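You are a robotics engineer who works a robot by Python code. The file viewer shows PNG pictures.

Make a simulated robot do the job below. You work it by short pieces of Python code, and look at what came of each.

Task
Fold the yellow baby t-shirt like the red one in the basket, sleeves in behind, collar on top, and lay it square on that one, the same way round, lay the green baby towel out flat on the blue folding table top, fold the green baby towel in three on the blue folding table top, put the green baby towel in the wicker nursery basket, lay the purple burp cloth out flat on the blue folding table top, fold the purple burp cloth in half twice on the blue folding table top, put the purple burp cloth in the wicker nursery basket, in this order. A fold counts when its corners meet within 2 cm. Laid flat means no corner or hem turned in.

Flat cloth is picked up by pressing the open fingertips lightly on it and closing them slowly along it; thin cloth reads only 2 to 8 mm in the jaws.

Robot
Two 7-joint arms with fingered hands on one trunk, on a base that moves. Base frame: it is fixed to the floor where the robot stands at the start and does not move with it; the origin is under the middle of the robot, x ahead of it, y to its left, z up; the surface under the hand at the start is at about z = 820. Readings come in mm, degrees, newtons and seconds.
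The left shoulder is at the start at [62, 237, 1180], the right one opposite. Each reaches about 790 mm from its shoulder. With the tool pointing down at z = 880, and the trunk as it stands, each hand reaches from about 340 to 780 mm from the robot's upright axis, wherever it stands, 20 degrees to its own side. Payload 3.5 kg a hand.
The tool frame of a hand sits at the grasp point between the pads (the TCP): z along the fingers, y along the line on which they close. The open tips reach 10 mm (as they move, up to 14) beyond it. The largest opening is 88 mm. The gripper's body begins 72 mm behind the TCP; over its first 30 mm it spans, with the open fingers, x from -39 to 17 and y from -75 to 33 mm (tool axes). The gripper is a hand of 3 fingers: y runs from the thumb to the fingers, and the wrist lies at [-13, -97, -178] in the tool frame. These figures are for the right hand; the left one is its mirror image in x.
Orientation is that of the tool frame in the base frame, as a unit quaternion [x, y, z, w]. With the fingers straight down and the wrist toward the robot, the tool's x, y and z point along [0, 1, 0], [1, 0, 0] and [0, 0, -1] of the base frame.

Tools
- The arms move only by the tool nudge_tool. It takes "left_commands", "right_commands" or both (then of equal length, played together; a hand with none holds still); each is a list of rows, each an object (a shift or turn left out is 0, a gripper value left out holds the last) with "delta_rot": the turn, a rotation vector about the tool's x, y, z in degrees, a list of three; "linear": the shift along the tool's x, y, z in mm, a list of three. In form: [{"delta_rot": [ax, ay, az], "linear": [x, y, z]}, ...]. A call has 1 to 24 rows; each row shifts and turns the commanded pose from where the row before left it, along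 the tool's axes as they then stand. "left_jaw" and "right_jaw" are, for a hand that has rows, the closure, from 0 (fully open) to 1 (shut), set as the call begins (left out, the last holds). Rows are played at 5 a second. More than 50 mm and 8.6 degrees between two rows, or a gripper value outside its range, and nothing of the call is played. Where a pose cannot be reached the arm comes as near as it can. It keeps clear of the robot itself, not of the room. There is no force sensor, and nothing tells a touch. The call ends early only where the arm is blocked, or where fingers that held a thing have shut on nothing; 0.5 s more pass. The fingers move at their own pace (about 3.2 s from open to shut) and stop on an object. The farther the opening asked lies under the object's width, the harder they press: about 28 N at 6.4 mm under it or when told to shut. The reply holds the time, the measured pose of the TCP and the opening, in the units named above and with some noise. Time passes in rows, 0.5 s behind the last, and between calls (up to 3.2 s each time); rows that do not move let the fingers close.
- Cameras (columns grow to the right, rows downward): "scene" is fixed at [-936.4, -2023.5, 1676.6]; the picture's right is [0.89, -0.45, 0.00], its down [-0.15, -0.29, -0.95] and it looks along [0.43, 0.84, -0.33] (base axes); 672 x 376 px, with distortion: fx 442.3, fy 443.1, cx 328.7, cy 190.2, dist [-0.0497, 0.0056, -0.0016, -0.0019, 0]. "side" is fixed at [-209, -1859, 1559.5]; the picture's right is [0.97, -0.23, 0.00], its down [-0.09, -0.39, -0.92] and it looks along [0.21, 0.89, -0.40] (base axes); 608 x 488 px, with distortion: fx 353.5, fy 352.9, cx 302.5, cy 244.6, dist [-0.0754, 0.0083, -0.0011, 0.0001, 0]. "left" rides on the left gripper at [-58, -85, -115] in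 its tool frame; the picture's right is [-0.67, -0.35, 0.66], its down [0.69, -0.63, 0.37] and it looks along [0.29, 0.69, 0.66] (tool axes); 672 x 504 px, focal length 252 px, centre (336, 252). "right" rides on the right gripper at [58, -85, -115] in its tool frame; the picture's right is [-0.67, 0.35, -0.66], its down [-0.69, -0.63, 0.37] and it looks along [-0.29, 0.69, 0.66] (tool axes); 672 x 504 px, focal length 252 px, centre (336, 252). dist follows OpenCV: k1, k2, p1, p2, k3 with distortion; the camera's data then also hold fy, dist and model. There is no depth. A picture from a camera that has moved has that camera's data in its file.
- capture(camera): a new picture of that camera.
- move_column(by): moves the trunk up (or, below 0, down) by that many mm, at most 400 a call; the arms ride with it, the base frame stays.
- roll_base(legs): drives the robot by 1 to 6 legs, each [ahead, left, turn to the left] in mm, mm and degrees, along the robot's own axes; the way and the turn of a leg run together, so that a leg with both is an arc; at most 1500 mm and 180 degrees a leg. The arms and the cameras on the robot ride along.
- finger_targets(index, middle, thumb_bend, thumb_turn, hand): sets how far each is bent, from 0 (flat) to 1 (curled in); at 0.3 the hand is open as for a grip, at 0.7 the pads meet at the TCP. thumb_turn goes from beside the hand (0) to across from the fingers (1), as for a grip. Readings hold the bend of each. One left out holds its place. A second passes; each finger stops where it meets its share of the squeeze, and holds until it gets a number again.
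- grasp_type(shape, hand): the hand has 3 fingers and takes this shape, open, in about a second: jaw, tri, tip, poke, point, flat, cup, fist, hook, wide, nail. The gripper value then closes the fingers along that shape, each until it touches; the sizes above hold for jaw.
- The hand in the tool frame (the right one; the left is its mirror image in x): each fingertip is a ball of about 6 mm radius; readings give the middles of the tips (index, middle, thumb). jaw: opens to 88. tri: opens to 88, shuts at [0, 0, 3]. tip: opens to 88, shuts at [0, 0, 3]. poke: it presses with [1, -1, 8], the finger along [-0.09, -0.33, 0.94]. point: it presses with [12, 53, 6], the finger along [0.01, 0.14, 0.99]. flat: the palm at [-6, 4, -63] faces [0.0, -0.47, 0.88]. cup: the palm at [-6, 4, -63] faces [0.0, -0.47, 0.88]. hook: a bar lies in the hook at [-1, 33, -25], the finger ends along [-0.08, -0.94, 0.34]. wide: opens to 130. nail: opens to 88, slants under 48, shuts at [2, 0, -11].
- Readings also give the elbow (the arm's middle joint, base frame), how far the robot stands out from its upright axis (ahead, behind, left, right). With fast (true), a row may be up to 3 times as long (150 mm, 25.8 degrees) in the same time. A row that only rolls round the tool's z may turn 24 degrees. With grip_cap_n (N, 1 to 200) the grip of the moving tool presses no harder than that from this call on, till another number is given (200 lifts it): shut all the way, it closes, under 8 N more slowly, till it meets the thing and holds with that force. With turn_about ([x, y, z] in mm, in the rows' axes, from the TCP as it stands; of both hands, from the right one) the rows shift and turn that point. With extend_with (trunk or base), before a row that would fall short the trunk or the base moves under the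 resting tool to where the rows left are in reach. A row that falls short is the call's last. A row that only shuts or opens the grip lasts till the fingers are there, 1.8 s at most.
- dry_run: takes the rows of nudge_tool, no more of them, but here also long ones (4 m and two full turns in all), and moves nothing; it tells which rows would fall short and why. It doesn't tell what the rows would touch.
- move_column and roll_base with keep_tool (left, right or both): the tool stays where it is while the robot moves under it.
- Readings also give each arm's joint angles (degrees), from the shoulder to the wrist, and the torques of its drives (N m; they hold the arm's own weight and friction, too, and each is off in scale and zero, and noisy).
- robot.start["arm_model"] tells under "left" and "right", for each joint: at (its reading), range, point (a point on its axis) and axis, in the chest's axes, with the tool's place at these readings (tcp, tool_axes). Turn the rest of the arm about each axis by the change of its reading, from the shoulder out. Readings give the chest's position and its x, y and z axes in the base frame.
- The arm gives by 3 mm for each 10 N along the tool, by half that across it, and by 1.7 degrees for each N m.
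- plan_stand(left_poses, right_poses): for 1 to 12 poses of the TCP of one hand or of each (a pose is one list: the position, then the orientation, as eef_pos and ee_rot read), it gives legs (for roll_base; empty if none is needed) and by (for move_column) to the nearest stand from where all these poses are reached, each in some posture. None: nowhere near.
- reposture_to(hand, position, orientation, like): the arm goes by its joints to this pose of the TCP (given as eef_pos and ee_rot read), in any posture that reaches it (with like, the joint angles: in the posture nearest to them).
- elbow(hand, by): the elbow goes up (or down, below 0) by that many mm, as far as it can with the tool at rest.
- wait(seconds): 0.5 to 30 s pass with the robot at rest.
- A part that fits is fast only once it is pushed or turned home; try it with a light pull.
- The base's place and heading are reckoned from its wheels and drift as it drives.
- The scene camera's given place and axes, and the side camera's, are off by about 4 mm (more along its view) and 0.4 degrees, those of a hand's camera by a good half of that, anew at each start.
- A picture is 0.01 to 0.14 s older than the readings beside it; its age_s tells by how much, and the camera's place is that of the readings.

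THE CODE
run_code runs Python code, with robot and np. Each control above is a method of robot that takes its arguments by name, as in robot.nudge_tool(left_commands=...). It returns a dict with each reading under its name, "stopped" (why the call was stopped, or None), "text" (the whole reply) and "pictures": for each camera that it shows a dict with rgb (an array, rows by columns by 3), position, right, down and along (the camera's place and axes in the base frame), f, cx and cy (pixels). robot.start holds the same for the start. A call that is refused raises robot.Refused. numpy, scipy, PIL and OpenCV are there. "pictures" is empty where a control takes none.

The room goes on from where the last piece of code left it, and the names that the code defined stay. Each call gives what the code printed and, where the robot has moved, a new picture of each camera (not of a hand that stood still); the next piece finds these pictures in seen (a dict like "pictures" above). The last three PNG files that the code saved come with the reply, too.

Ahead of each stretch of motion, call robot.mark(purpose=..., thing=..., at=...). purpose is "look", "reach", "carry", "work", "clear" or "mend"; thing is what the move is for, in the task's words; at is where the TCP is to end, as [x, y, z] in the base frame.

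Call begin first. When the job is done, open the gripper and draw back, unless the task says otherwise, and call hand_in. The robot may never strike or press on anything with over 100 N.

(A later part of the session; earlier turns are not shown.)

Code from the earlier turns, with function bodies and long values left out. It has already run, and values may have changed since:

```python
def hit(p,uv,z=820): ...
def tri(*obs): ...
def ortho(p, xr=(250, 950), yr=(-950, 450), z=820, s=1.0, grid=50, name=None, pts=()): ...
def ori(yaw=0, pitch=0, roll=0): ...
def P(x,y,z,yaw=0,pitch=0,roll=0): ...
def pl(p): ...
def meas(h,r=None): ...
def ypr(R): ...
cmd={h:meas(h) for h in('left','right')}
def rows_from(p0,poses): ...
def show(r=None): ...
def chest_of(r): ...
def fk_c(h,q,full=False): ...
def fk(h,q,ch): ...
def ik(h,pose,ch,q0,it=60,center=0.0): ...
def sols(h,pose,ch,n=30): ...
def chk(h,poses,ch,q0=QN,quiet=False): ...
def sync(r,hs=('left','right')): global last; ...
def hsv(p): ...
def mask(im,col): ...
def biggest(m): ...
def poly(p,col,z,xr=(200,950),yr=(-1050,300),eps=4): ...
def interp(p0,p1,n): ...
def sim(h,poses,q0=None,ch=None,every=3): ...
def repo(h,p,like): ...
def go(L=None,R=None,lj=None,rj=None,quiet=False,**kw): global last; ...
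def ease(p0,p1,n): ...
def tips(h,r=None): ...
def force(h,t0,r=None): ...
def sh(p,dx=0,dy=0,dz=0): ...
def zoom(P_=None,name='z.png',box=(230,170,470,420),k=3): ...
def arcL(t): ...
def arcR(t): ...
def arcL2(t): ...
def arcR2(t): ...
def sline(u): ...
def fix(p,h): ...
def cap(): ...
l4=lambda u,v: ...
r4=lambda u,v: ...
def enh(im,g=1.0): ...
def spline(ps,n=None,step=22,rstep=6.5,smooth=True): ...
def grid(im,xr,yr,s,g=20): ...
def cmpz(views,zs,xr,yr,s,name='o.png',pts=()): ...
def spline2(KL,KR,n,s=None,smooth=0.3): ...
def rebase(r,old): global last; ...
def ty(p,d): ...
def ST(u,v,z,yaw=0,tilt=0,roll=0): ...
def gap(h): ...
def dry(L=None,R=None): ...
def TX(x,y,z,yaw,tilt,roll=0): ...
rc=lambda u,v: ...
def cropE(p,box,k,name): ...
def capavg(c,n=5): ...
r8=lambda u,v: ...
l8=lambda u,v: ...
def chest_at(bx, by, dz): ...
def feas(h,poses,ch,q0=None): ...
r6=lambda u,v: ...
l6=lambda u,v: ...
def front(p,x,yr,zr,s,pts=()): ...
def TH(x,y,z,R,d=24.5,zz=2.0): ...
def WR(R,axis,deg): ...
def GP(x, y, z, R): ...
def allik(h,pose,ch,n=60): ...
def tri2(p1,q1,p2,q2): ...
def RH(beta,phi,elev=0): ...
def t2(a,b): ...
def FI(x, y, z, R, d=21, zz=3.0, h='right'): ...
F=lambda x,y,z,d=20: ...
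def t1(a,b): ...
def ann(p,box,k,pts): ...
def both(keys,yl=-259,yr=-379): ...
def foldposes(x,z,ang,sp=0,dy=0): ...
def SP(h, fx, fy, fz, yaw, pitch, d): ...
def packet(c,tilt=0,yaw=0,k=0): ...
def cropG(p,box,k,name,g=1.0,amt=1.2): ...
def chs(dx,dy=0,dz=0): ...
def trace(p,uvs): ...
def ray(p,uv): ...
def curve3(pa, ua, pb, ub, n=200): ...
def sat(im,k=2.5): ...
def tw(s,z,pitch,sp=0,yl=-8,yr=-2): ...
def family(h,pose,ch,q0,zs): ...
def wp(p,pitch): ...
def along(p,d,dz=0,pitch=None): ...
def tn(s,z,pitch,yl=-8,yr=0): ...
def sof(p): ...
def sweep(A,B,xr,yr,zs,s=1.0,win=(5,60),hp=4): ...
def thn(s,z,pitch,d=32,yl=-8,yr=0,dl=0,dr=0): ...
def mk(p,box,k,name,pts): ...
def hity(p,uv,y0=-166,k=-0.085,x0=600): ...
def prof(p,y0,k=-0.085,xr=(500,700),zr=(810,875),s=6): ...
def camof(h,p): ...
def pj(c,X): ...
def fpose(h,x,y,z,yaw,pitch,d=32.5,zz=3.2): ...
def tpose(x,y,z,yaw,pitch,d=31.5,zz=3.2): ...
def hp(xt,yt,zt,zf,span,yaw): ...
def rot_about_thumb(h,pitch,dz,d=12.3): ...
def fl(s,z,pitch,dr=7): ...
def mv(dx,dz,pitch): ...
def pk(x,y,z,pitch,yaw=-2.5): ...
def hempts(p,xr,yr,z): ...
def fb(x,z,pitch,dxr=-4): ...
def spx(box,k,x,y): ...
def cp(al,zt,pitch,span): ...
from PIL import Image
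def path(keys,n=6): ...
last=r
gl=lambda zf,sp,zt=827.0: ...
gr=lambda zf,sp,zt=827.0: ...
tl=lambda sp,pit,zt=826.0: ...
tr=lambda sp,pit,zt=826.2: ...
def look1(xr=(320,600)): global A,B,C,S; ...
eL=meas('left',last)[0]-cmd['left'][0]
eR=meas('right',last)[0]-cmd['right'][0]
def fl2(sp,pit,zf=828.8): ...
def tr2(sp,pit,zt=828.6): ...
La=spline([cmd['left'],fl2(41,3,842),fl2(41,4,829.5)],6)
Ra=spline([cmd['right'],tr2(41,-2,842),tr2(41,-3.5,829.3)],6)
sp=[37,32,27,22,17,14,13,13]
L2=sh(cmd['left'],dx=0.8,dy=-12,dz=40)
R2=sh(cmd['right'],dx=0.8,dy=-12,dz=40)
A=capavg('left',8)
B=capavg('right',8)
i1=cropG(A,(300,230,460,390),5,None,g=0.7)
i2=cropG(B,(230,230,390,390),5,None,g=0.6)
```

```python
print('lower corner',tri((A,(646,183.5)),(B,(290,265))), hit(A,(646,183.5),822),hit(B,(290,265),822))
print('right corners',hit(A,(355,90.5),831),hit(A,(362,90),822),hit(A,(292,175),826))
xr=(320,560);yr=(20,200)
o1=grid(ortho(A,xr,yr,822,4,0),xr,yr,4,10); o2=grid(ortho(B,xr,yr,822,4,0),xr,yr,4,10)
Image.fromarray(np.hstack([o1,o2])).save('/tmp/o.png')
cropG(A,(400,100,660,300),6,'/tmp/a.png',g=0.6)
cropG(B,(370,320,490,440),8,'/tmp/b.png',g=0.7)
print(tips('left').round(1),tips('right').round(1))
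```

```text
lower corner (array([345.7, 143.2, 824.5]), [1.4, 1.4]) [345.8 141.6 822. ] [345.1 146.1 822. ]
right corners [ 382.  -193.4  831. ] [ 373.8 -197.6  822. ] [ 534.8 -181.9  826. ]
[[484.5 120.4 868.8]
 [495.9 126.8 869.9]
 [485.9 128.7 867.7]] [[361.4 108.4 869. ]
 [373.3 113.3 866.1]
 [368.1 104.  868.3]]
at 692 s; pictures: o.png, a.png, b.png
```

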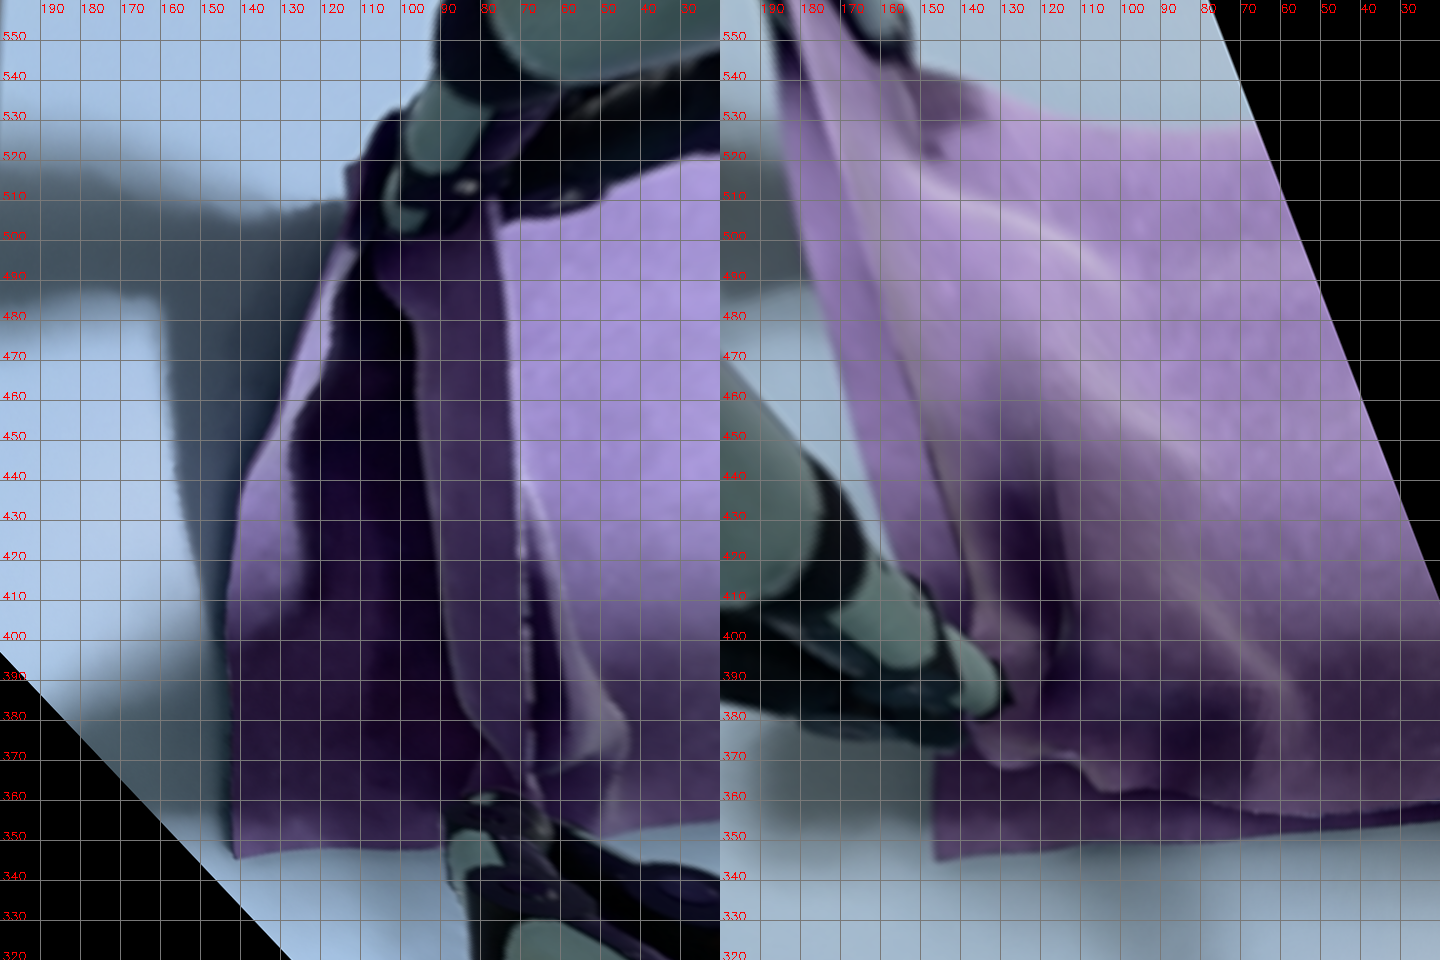

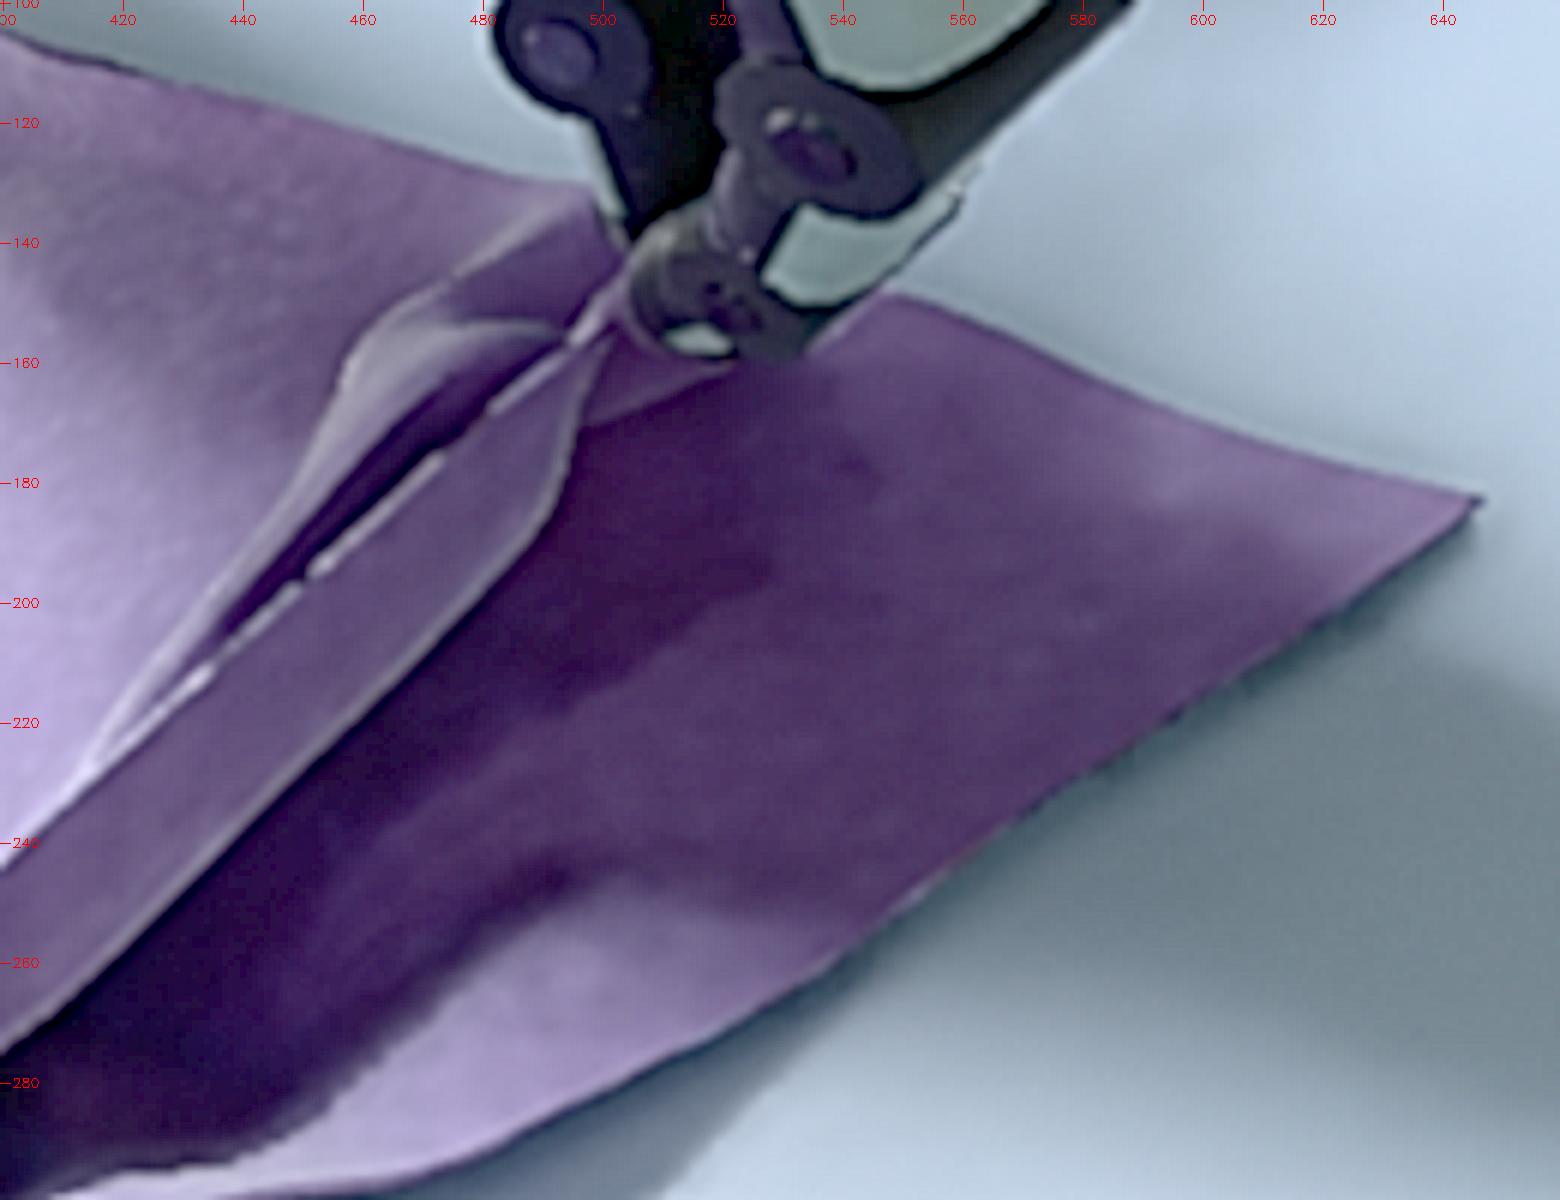

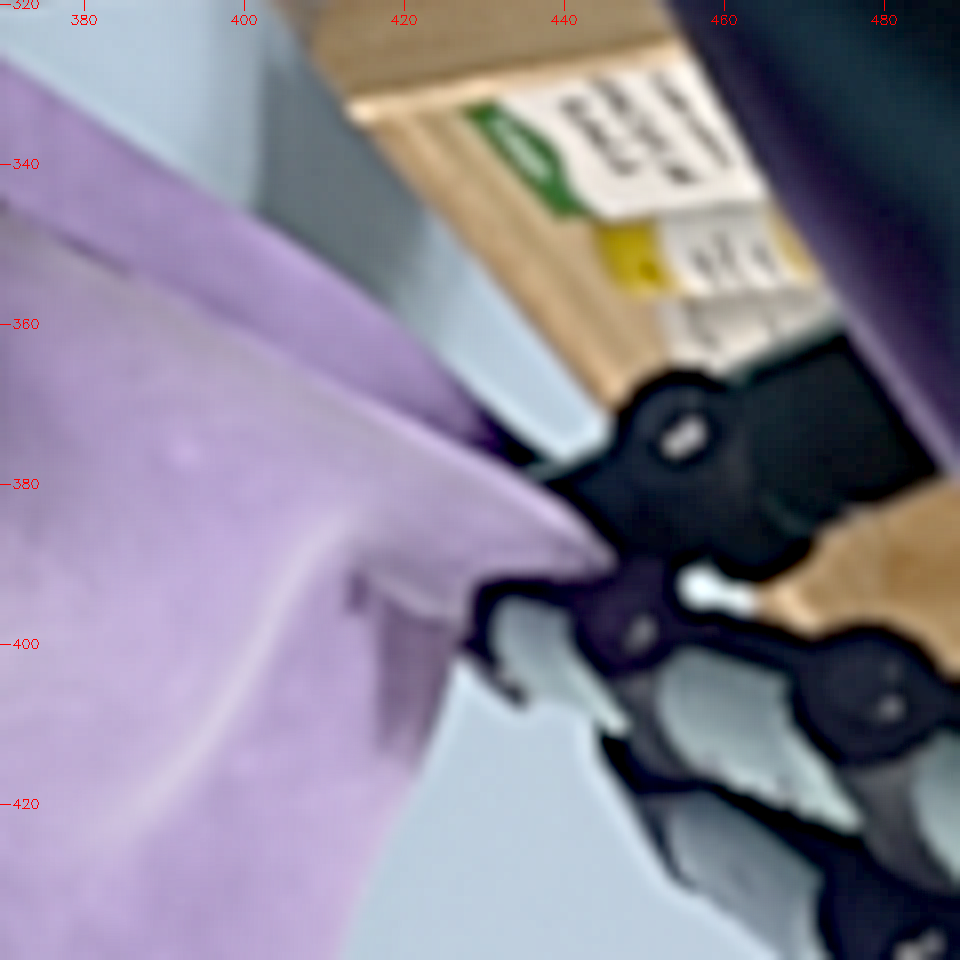

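```python
xr=(270,620);yr=(120,260)
o1=grid(ortho(A,xr,yr,820,3,0),xr,yr,3,10); o2=grid(ortho(B,xr,yr,820,3,0),xr,yr,3,10)
Image.fromarray(np.hstack([o1,o2])).save('/tmp/o.png')
cropG(A,(300,380,672,504),4,'/tmp/a.png',g=0.8)
cropG(B,(200,170,380,300),6,'/tmp/b.png',g=0.8)
print(hit(B,(301.5,196),820))
```

```text
[309.2 216.6 820. ]
at 692 s; pictures: o.png, a.png, b.png
```

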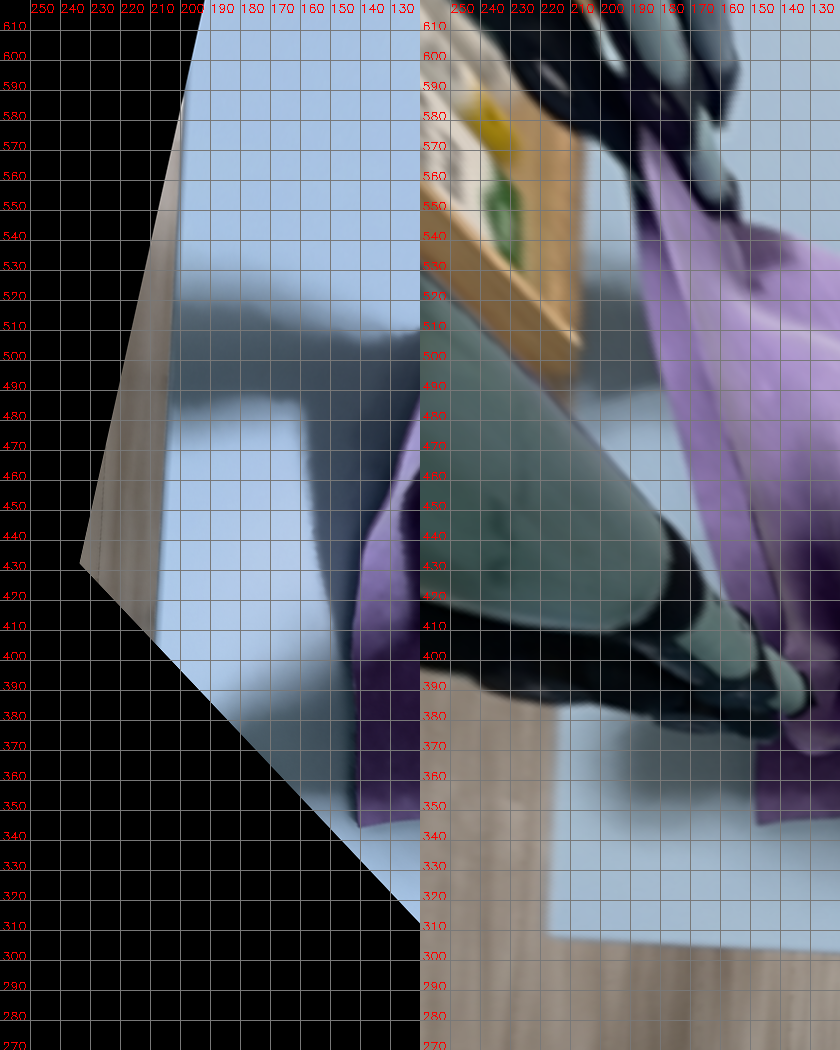

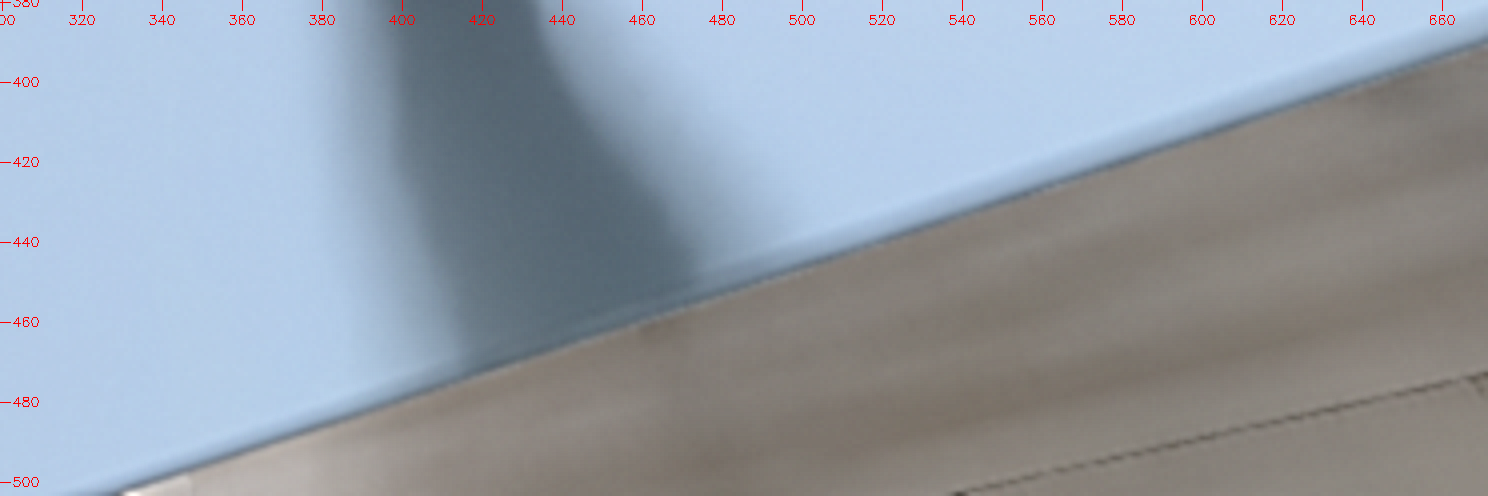

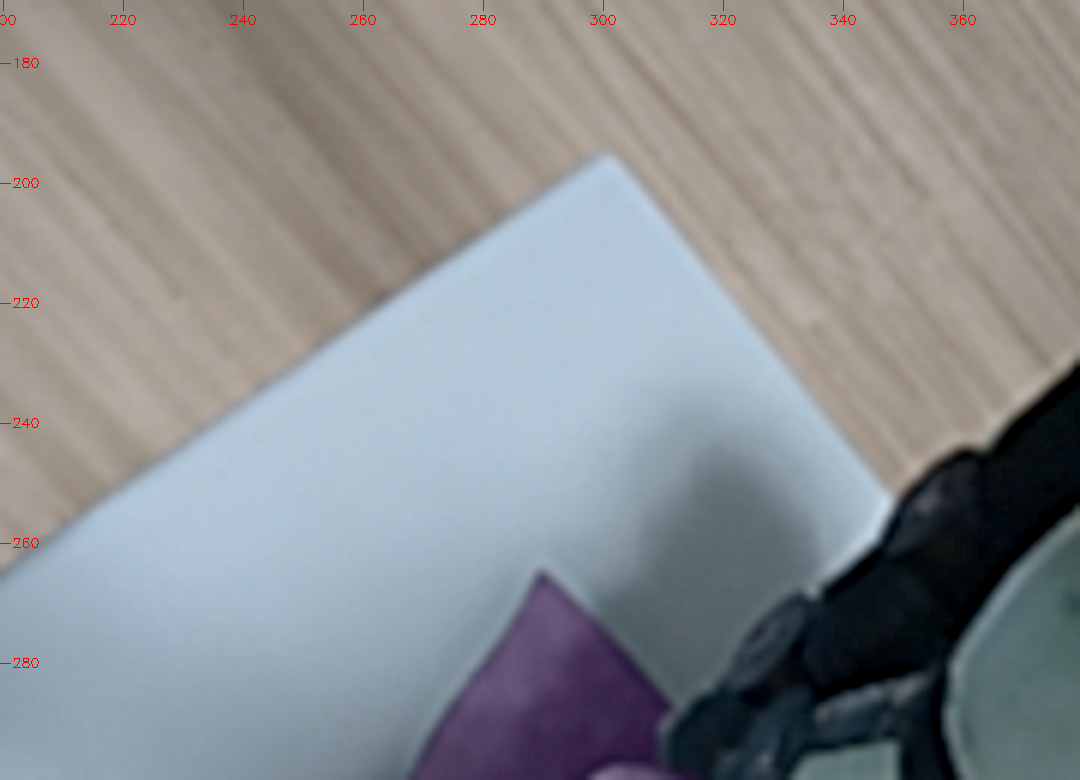

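```python
robot.mark(purpose='mend',thing='purple burp cloth: lay the top layer back to grip both layers',at=[364,136,832])
r=robot.roll_base(legs=[[0,80,0]],keep_tool='both'); sync(r); show(); print(r['stopped'],gap('left'),gap('right'))
print(tips('left').round(1),tips('right').round(1))
def fl3(x,y,z,sp,pit,yaw=-86): return fpose('left',x,y,z,yaw,pit,sp/2,3.0)
def tr3(x,y,z,sp,pit,yaw=94): return tpose(x,y,z,yaw,pit,sp/2,2.6)
La=spline([cmd['left'],fl3(492,124,846,13,2),fl3(492,127,831.5,13,0)],5)
Ra=spline([cmd['right'],tr3(365,113,846,13,0),tr3(365,115.5,831.5,13,2)],5)
go(La,Ra); print(tips('left').round(1),tips('right').round(1))
sp=[13,17,22,27,32,37,42,46,47]
go([fl3(492,127,830.5,s,-4) for s in sp],[tr3(365,115.5,830.3,s,6) for s in sp],lj=0.6,rj=0.6)
print(gap('left'),gap('right'),tips('left').round(1),tips('right').round(1))
A=capavg('left',8); B=capavg('right',8)
i1=cropG(A,(300,220,460,380),5,None,g=0.7); i2=cropG(B,(230,220,390,380),5,None,g=0.6)
Image.fromarray(np.hstack([i1,i2])).save('/tmp/a.png')
cropG(A,(400,80,660,280),5,'/tmp/a2.png',g=0.6)
xr=(320,560);yr=(60,230)
o1=grid(ortho(A,xr,yr,824,4,0),xr,yr,4,10); o2=grid(ortho(B,xr,yr,824,4,0),xr,yr,4,10)
Image.fromarray(np.hstack([o1,o2])).save('/tmp/o.png')
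```

```text
t 694.7 stopped None base [16.4, 51.7, 0.2] chest [24.9, 51.0, 1178.2]
  left [490.3 123.5 871.1] [-85.9   3.1   0. ] err [0. 0. 0.] w 0.0 q [  38.   20.  -18.   94.   97. -107.  -13.] elb [256.0, 362.0, 948.0]
  right [365.8 111.6 872.4] [94.2  0.3  0.1] err [0. 0. 0.] w 0.0 q [ 56.  28. -61. 109.  87. -75.   8.] elb [321.0, -263.0, 1016.0]
None 5.5 6.9
[[485.  122.7 868.6]
 [496.5 129.1 869.7]
 [486.5 131.  867.5]] [[361.7 110.7 869.5]
 [373.6 115.6 866.6]
 [368.4 106.3 868.8]]
t 696.2 stopped None base [16.4, 51.5, 0.2] chest [23.5, 51.5, 1178.3]
  left [488.9 133.4 836.6] [-86.  -0.   0.] err [-0.7  0.1  2.1] w 0.0 q [  36.   20.  -20.   90.   93. -105.  -17.] elb [248.0, 361.0, 942.0]
  right [363.9 122.5 834.6] [93.9  1.9 -0.1] err [-0.7  0.6  0.3] w 0.0 q [ 52.  26. -62. 105.  82. -70.   2.] elb [305.0, -256.0, 992.0]
[[483.6 132.7 834.1]
 [495.1 139.  835.5]
 [485.1 141.  833.4]] [[359.8 121.7 831.7]
 [371.7 126.6 828.9]
 [366.5 117.3 830.8]]
t 698.3 stopped None base [16.4, 51.6, 0.2] chest [24.7, 51.7, 1178.2]
  left [488.4 150.6 834.8] [-86.   -4.1   0. ] err [ 0.   0.6 -0.3] w 35.8 q [  37.   22.  -21.   91.   93. -108.  -15.] elb [251.0, 371.0, 947.0]
  right [363.5 138.5 835.1] [93.9  6.1  0.1] err [ 0.1 -0.  -0.2] w 34.5 q [ 50.  24. -62. 103.  81. -66.  -1.] elb [299.0, -250.0, 983.0]
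49.4 46.0 [[485.2 126.6 829.1]
 [499.1 127.2 830.7]
 [486.3 175.9 833. ]] [[357.1 162.3 834.1]
 [371.8 162.6 833.8]
 [364.6 116.5 829.7]]
at 698 s; pictures: scene, right, left, side, a.png, a2.png, o.png
```

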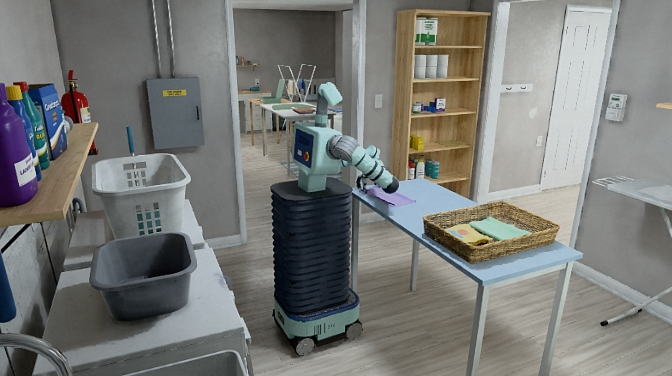

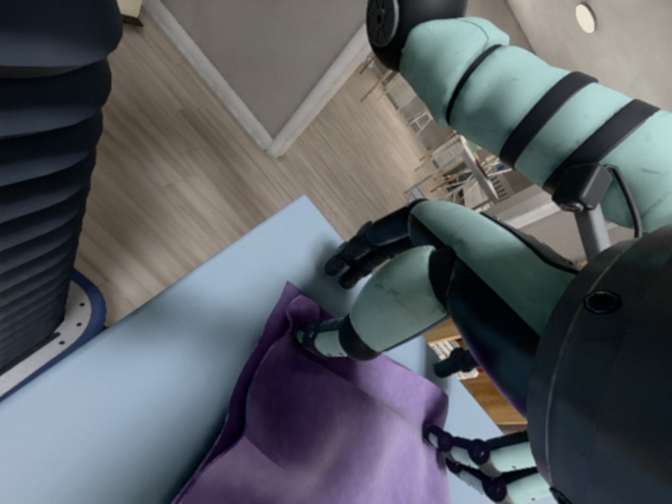

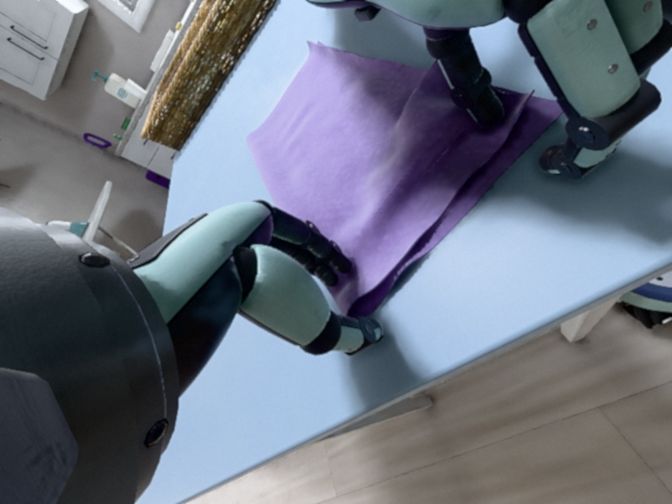

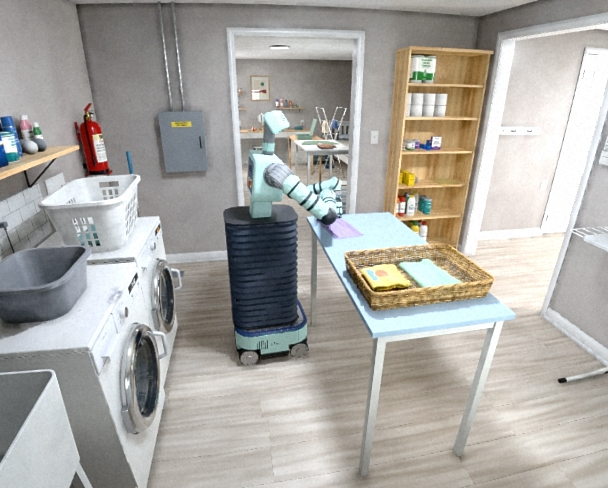

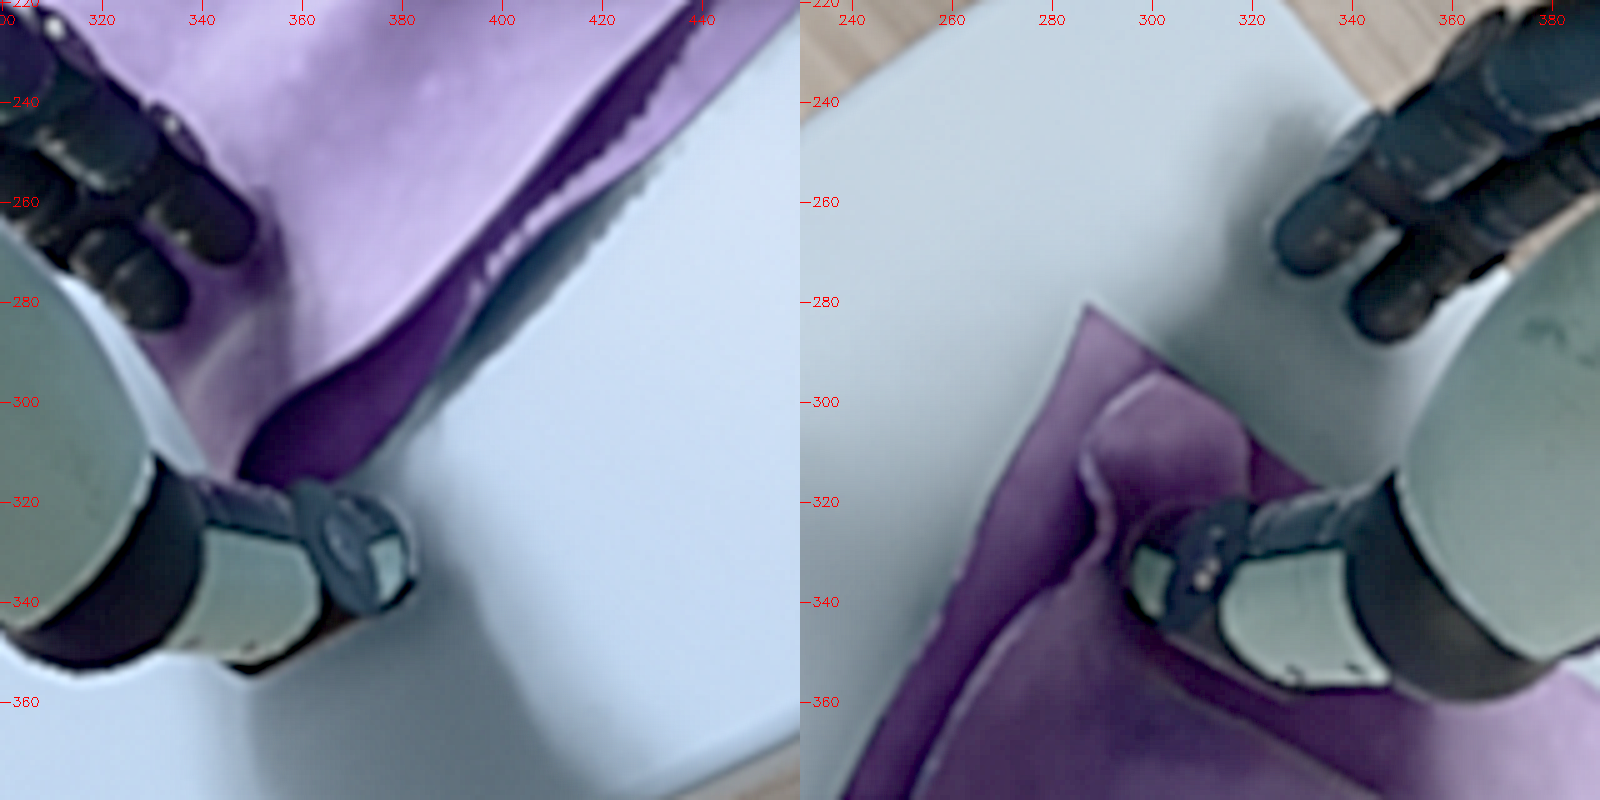

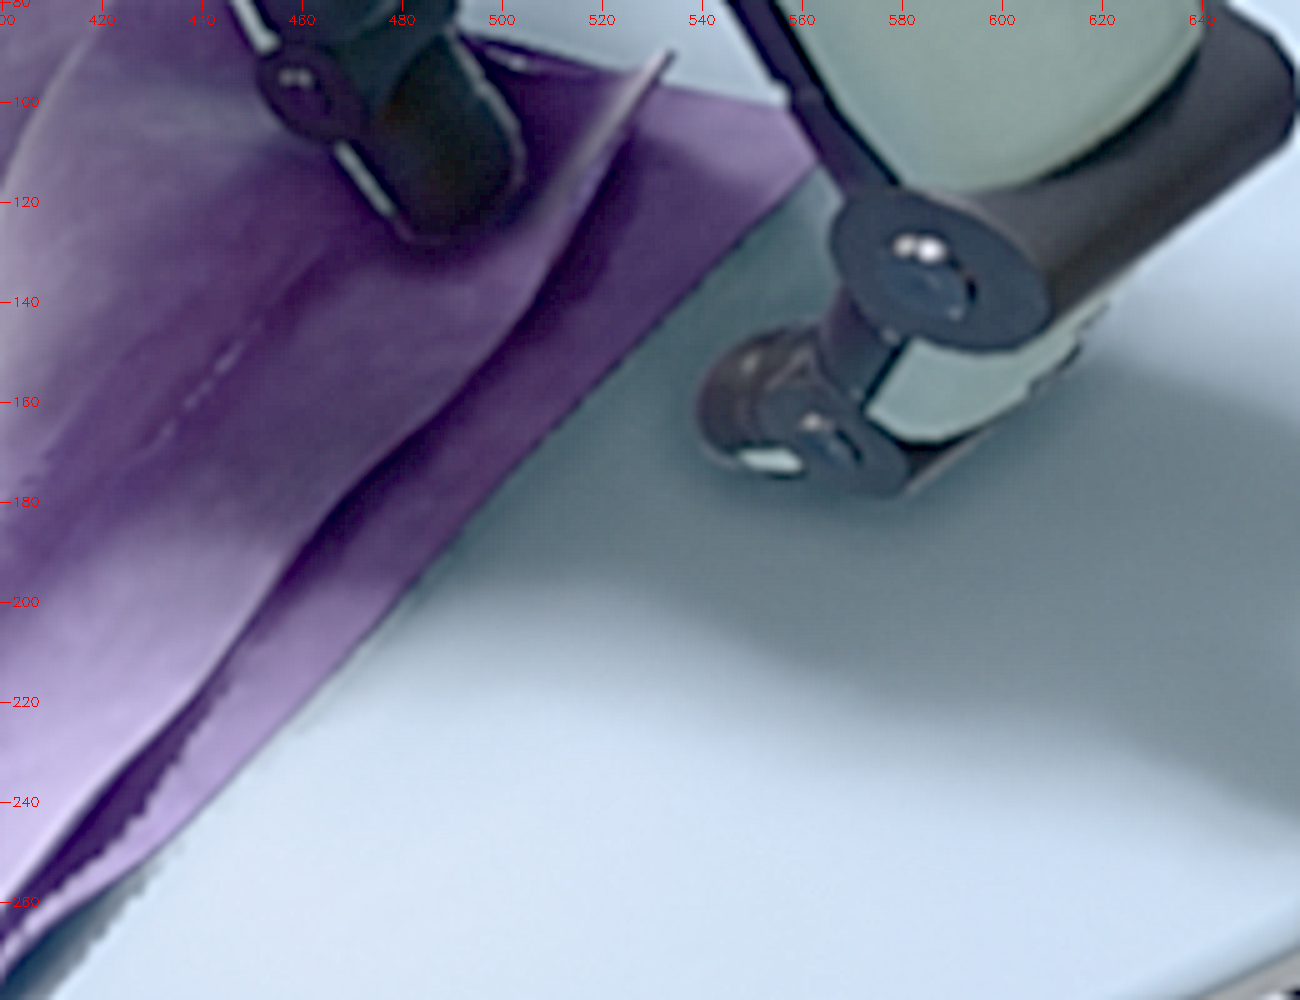

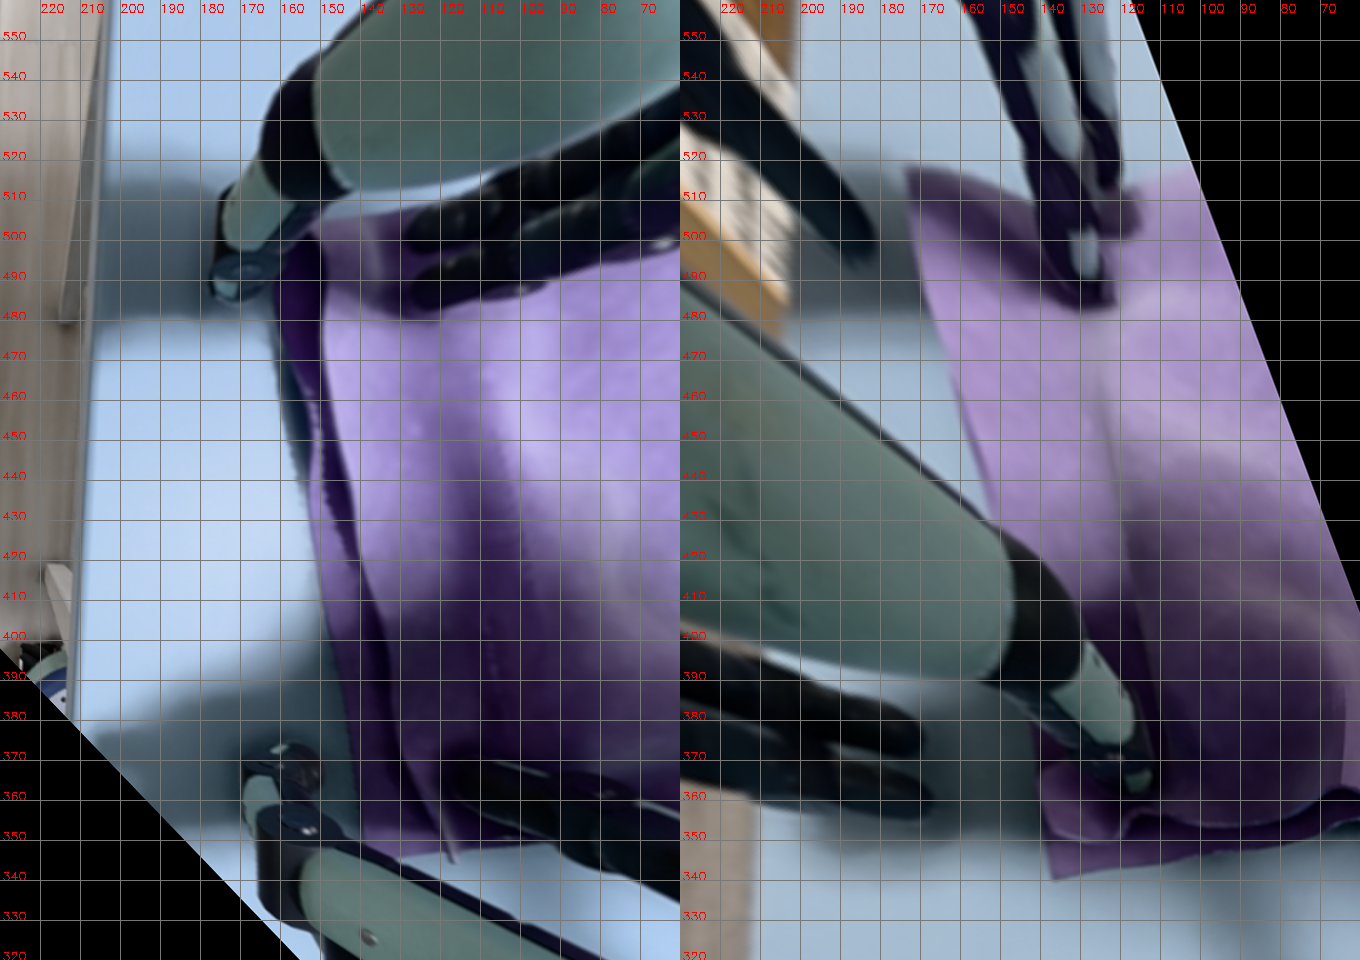

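```python
robot.mark(purpose='mend',thing='purple burp cloth: slide its end over the table end',at=[371,228,834])
Lk=[cmd['left'],fl3(494,160,829.8,48,-4,-89.5),fl3(497,197.5,829.8,48,-4,-93)]
Rk=[cmd['right'],tr3(367,157,829.4,47,6,90.5),tr3(370,204.5,829.4,47,6,87)]
LL,RR=spline2(Lk,Rk,10,smooth=0.6)
dry(LL+[fl3(497,197.5,830,44,28,-93)],RR+[tr3(370,204.5,830,44,-28,87)])
go(LL,RR)
print(gap('left'),gap('right'),tips('left').round(1),tips('right').round(1))
A=capavg('left',8); B=capavg('right',8)
i1=cropG(A,(300,220,460,380),5,None,g=0.7); i2=cropG(B,(230,220,390,380),5,None,g=0.6)
Image.fromarray(np.hstack([i1,i2])).save('/tmp/a.png')
Image.fromarray(A['rgb']).resize((1344,1008)).save('/tmp/a2.png')
xr=(320,560);yr=(100,270)
o1=grid(ortho(A,xr,yr,822,4,0),xr,yr,4,10); o2=grid(ortho(B,xr,yr,822,4,0),xr,yr,4,10)
Image.fromarray(np.hstack([o1,o2])).save('/tmp/o.png')
```

```text
every row is in reach
left fingertips at the last pose, as now bent (base frame): [[490.0, 197.0, 830.0], [504.0, 196.0, 831.0], [497.0, 240.0, 808.0]]
right fingertips at the last pose, as now bent (base frame): [[367.0, 246.0, 807.0], [382.0, 245.0, 808.0], [370.0, 203.0, 831.0]]
t 700.7 stopped None base [16.4, 51.6, 0.2] chest [24.6, 52.4, 1178.6]
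  left [496.2 222.7 834.6] [-93.1  -4.2   0. ] err [-0.   1.4  0.1] w 35.5 q [  37.   29.  -17.   87.  104. -114.  -26.] elb [249.0, 406.0, 961.0]
  right [371.2 228.6 834.4] [86.9  5.6  0.2] err [-0.  1. -0.] w 35.2 q [ 55.   8. -63.  90.  70. -65.  10.] elb [306.0, -165.0, 983.0]
49.4 47.3 [[490.  199.3 828.8]
 [503.9 198.2 830.4]
 [497.3 248.1 832.9]] [[367.7 253.  833.2]
 [382.3 251.5 832.9]
 [369.5 205.2 829.4]]
at 701 s; pictures: scene, right, left, side, a.png, a2.png, o.png
```

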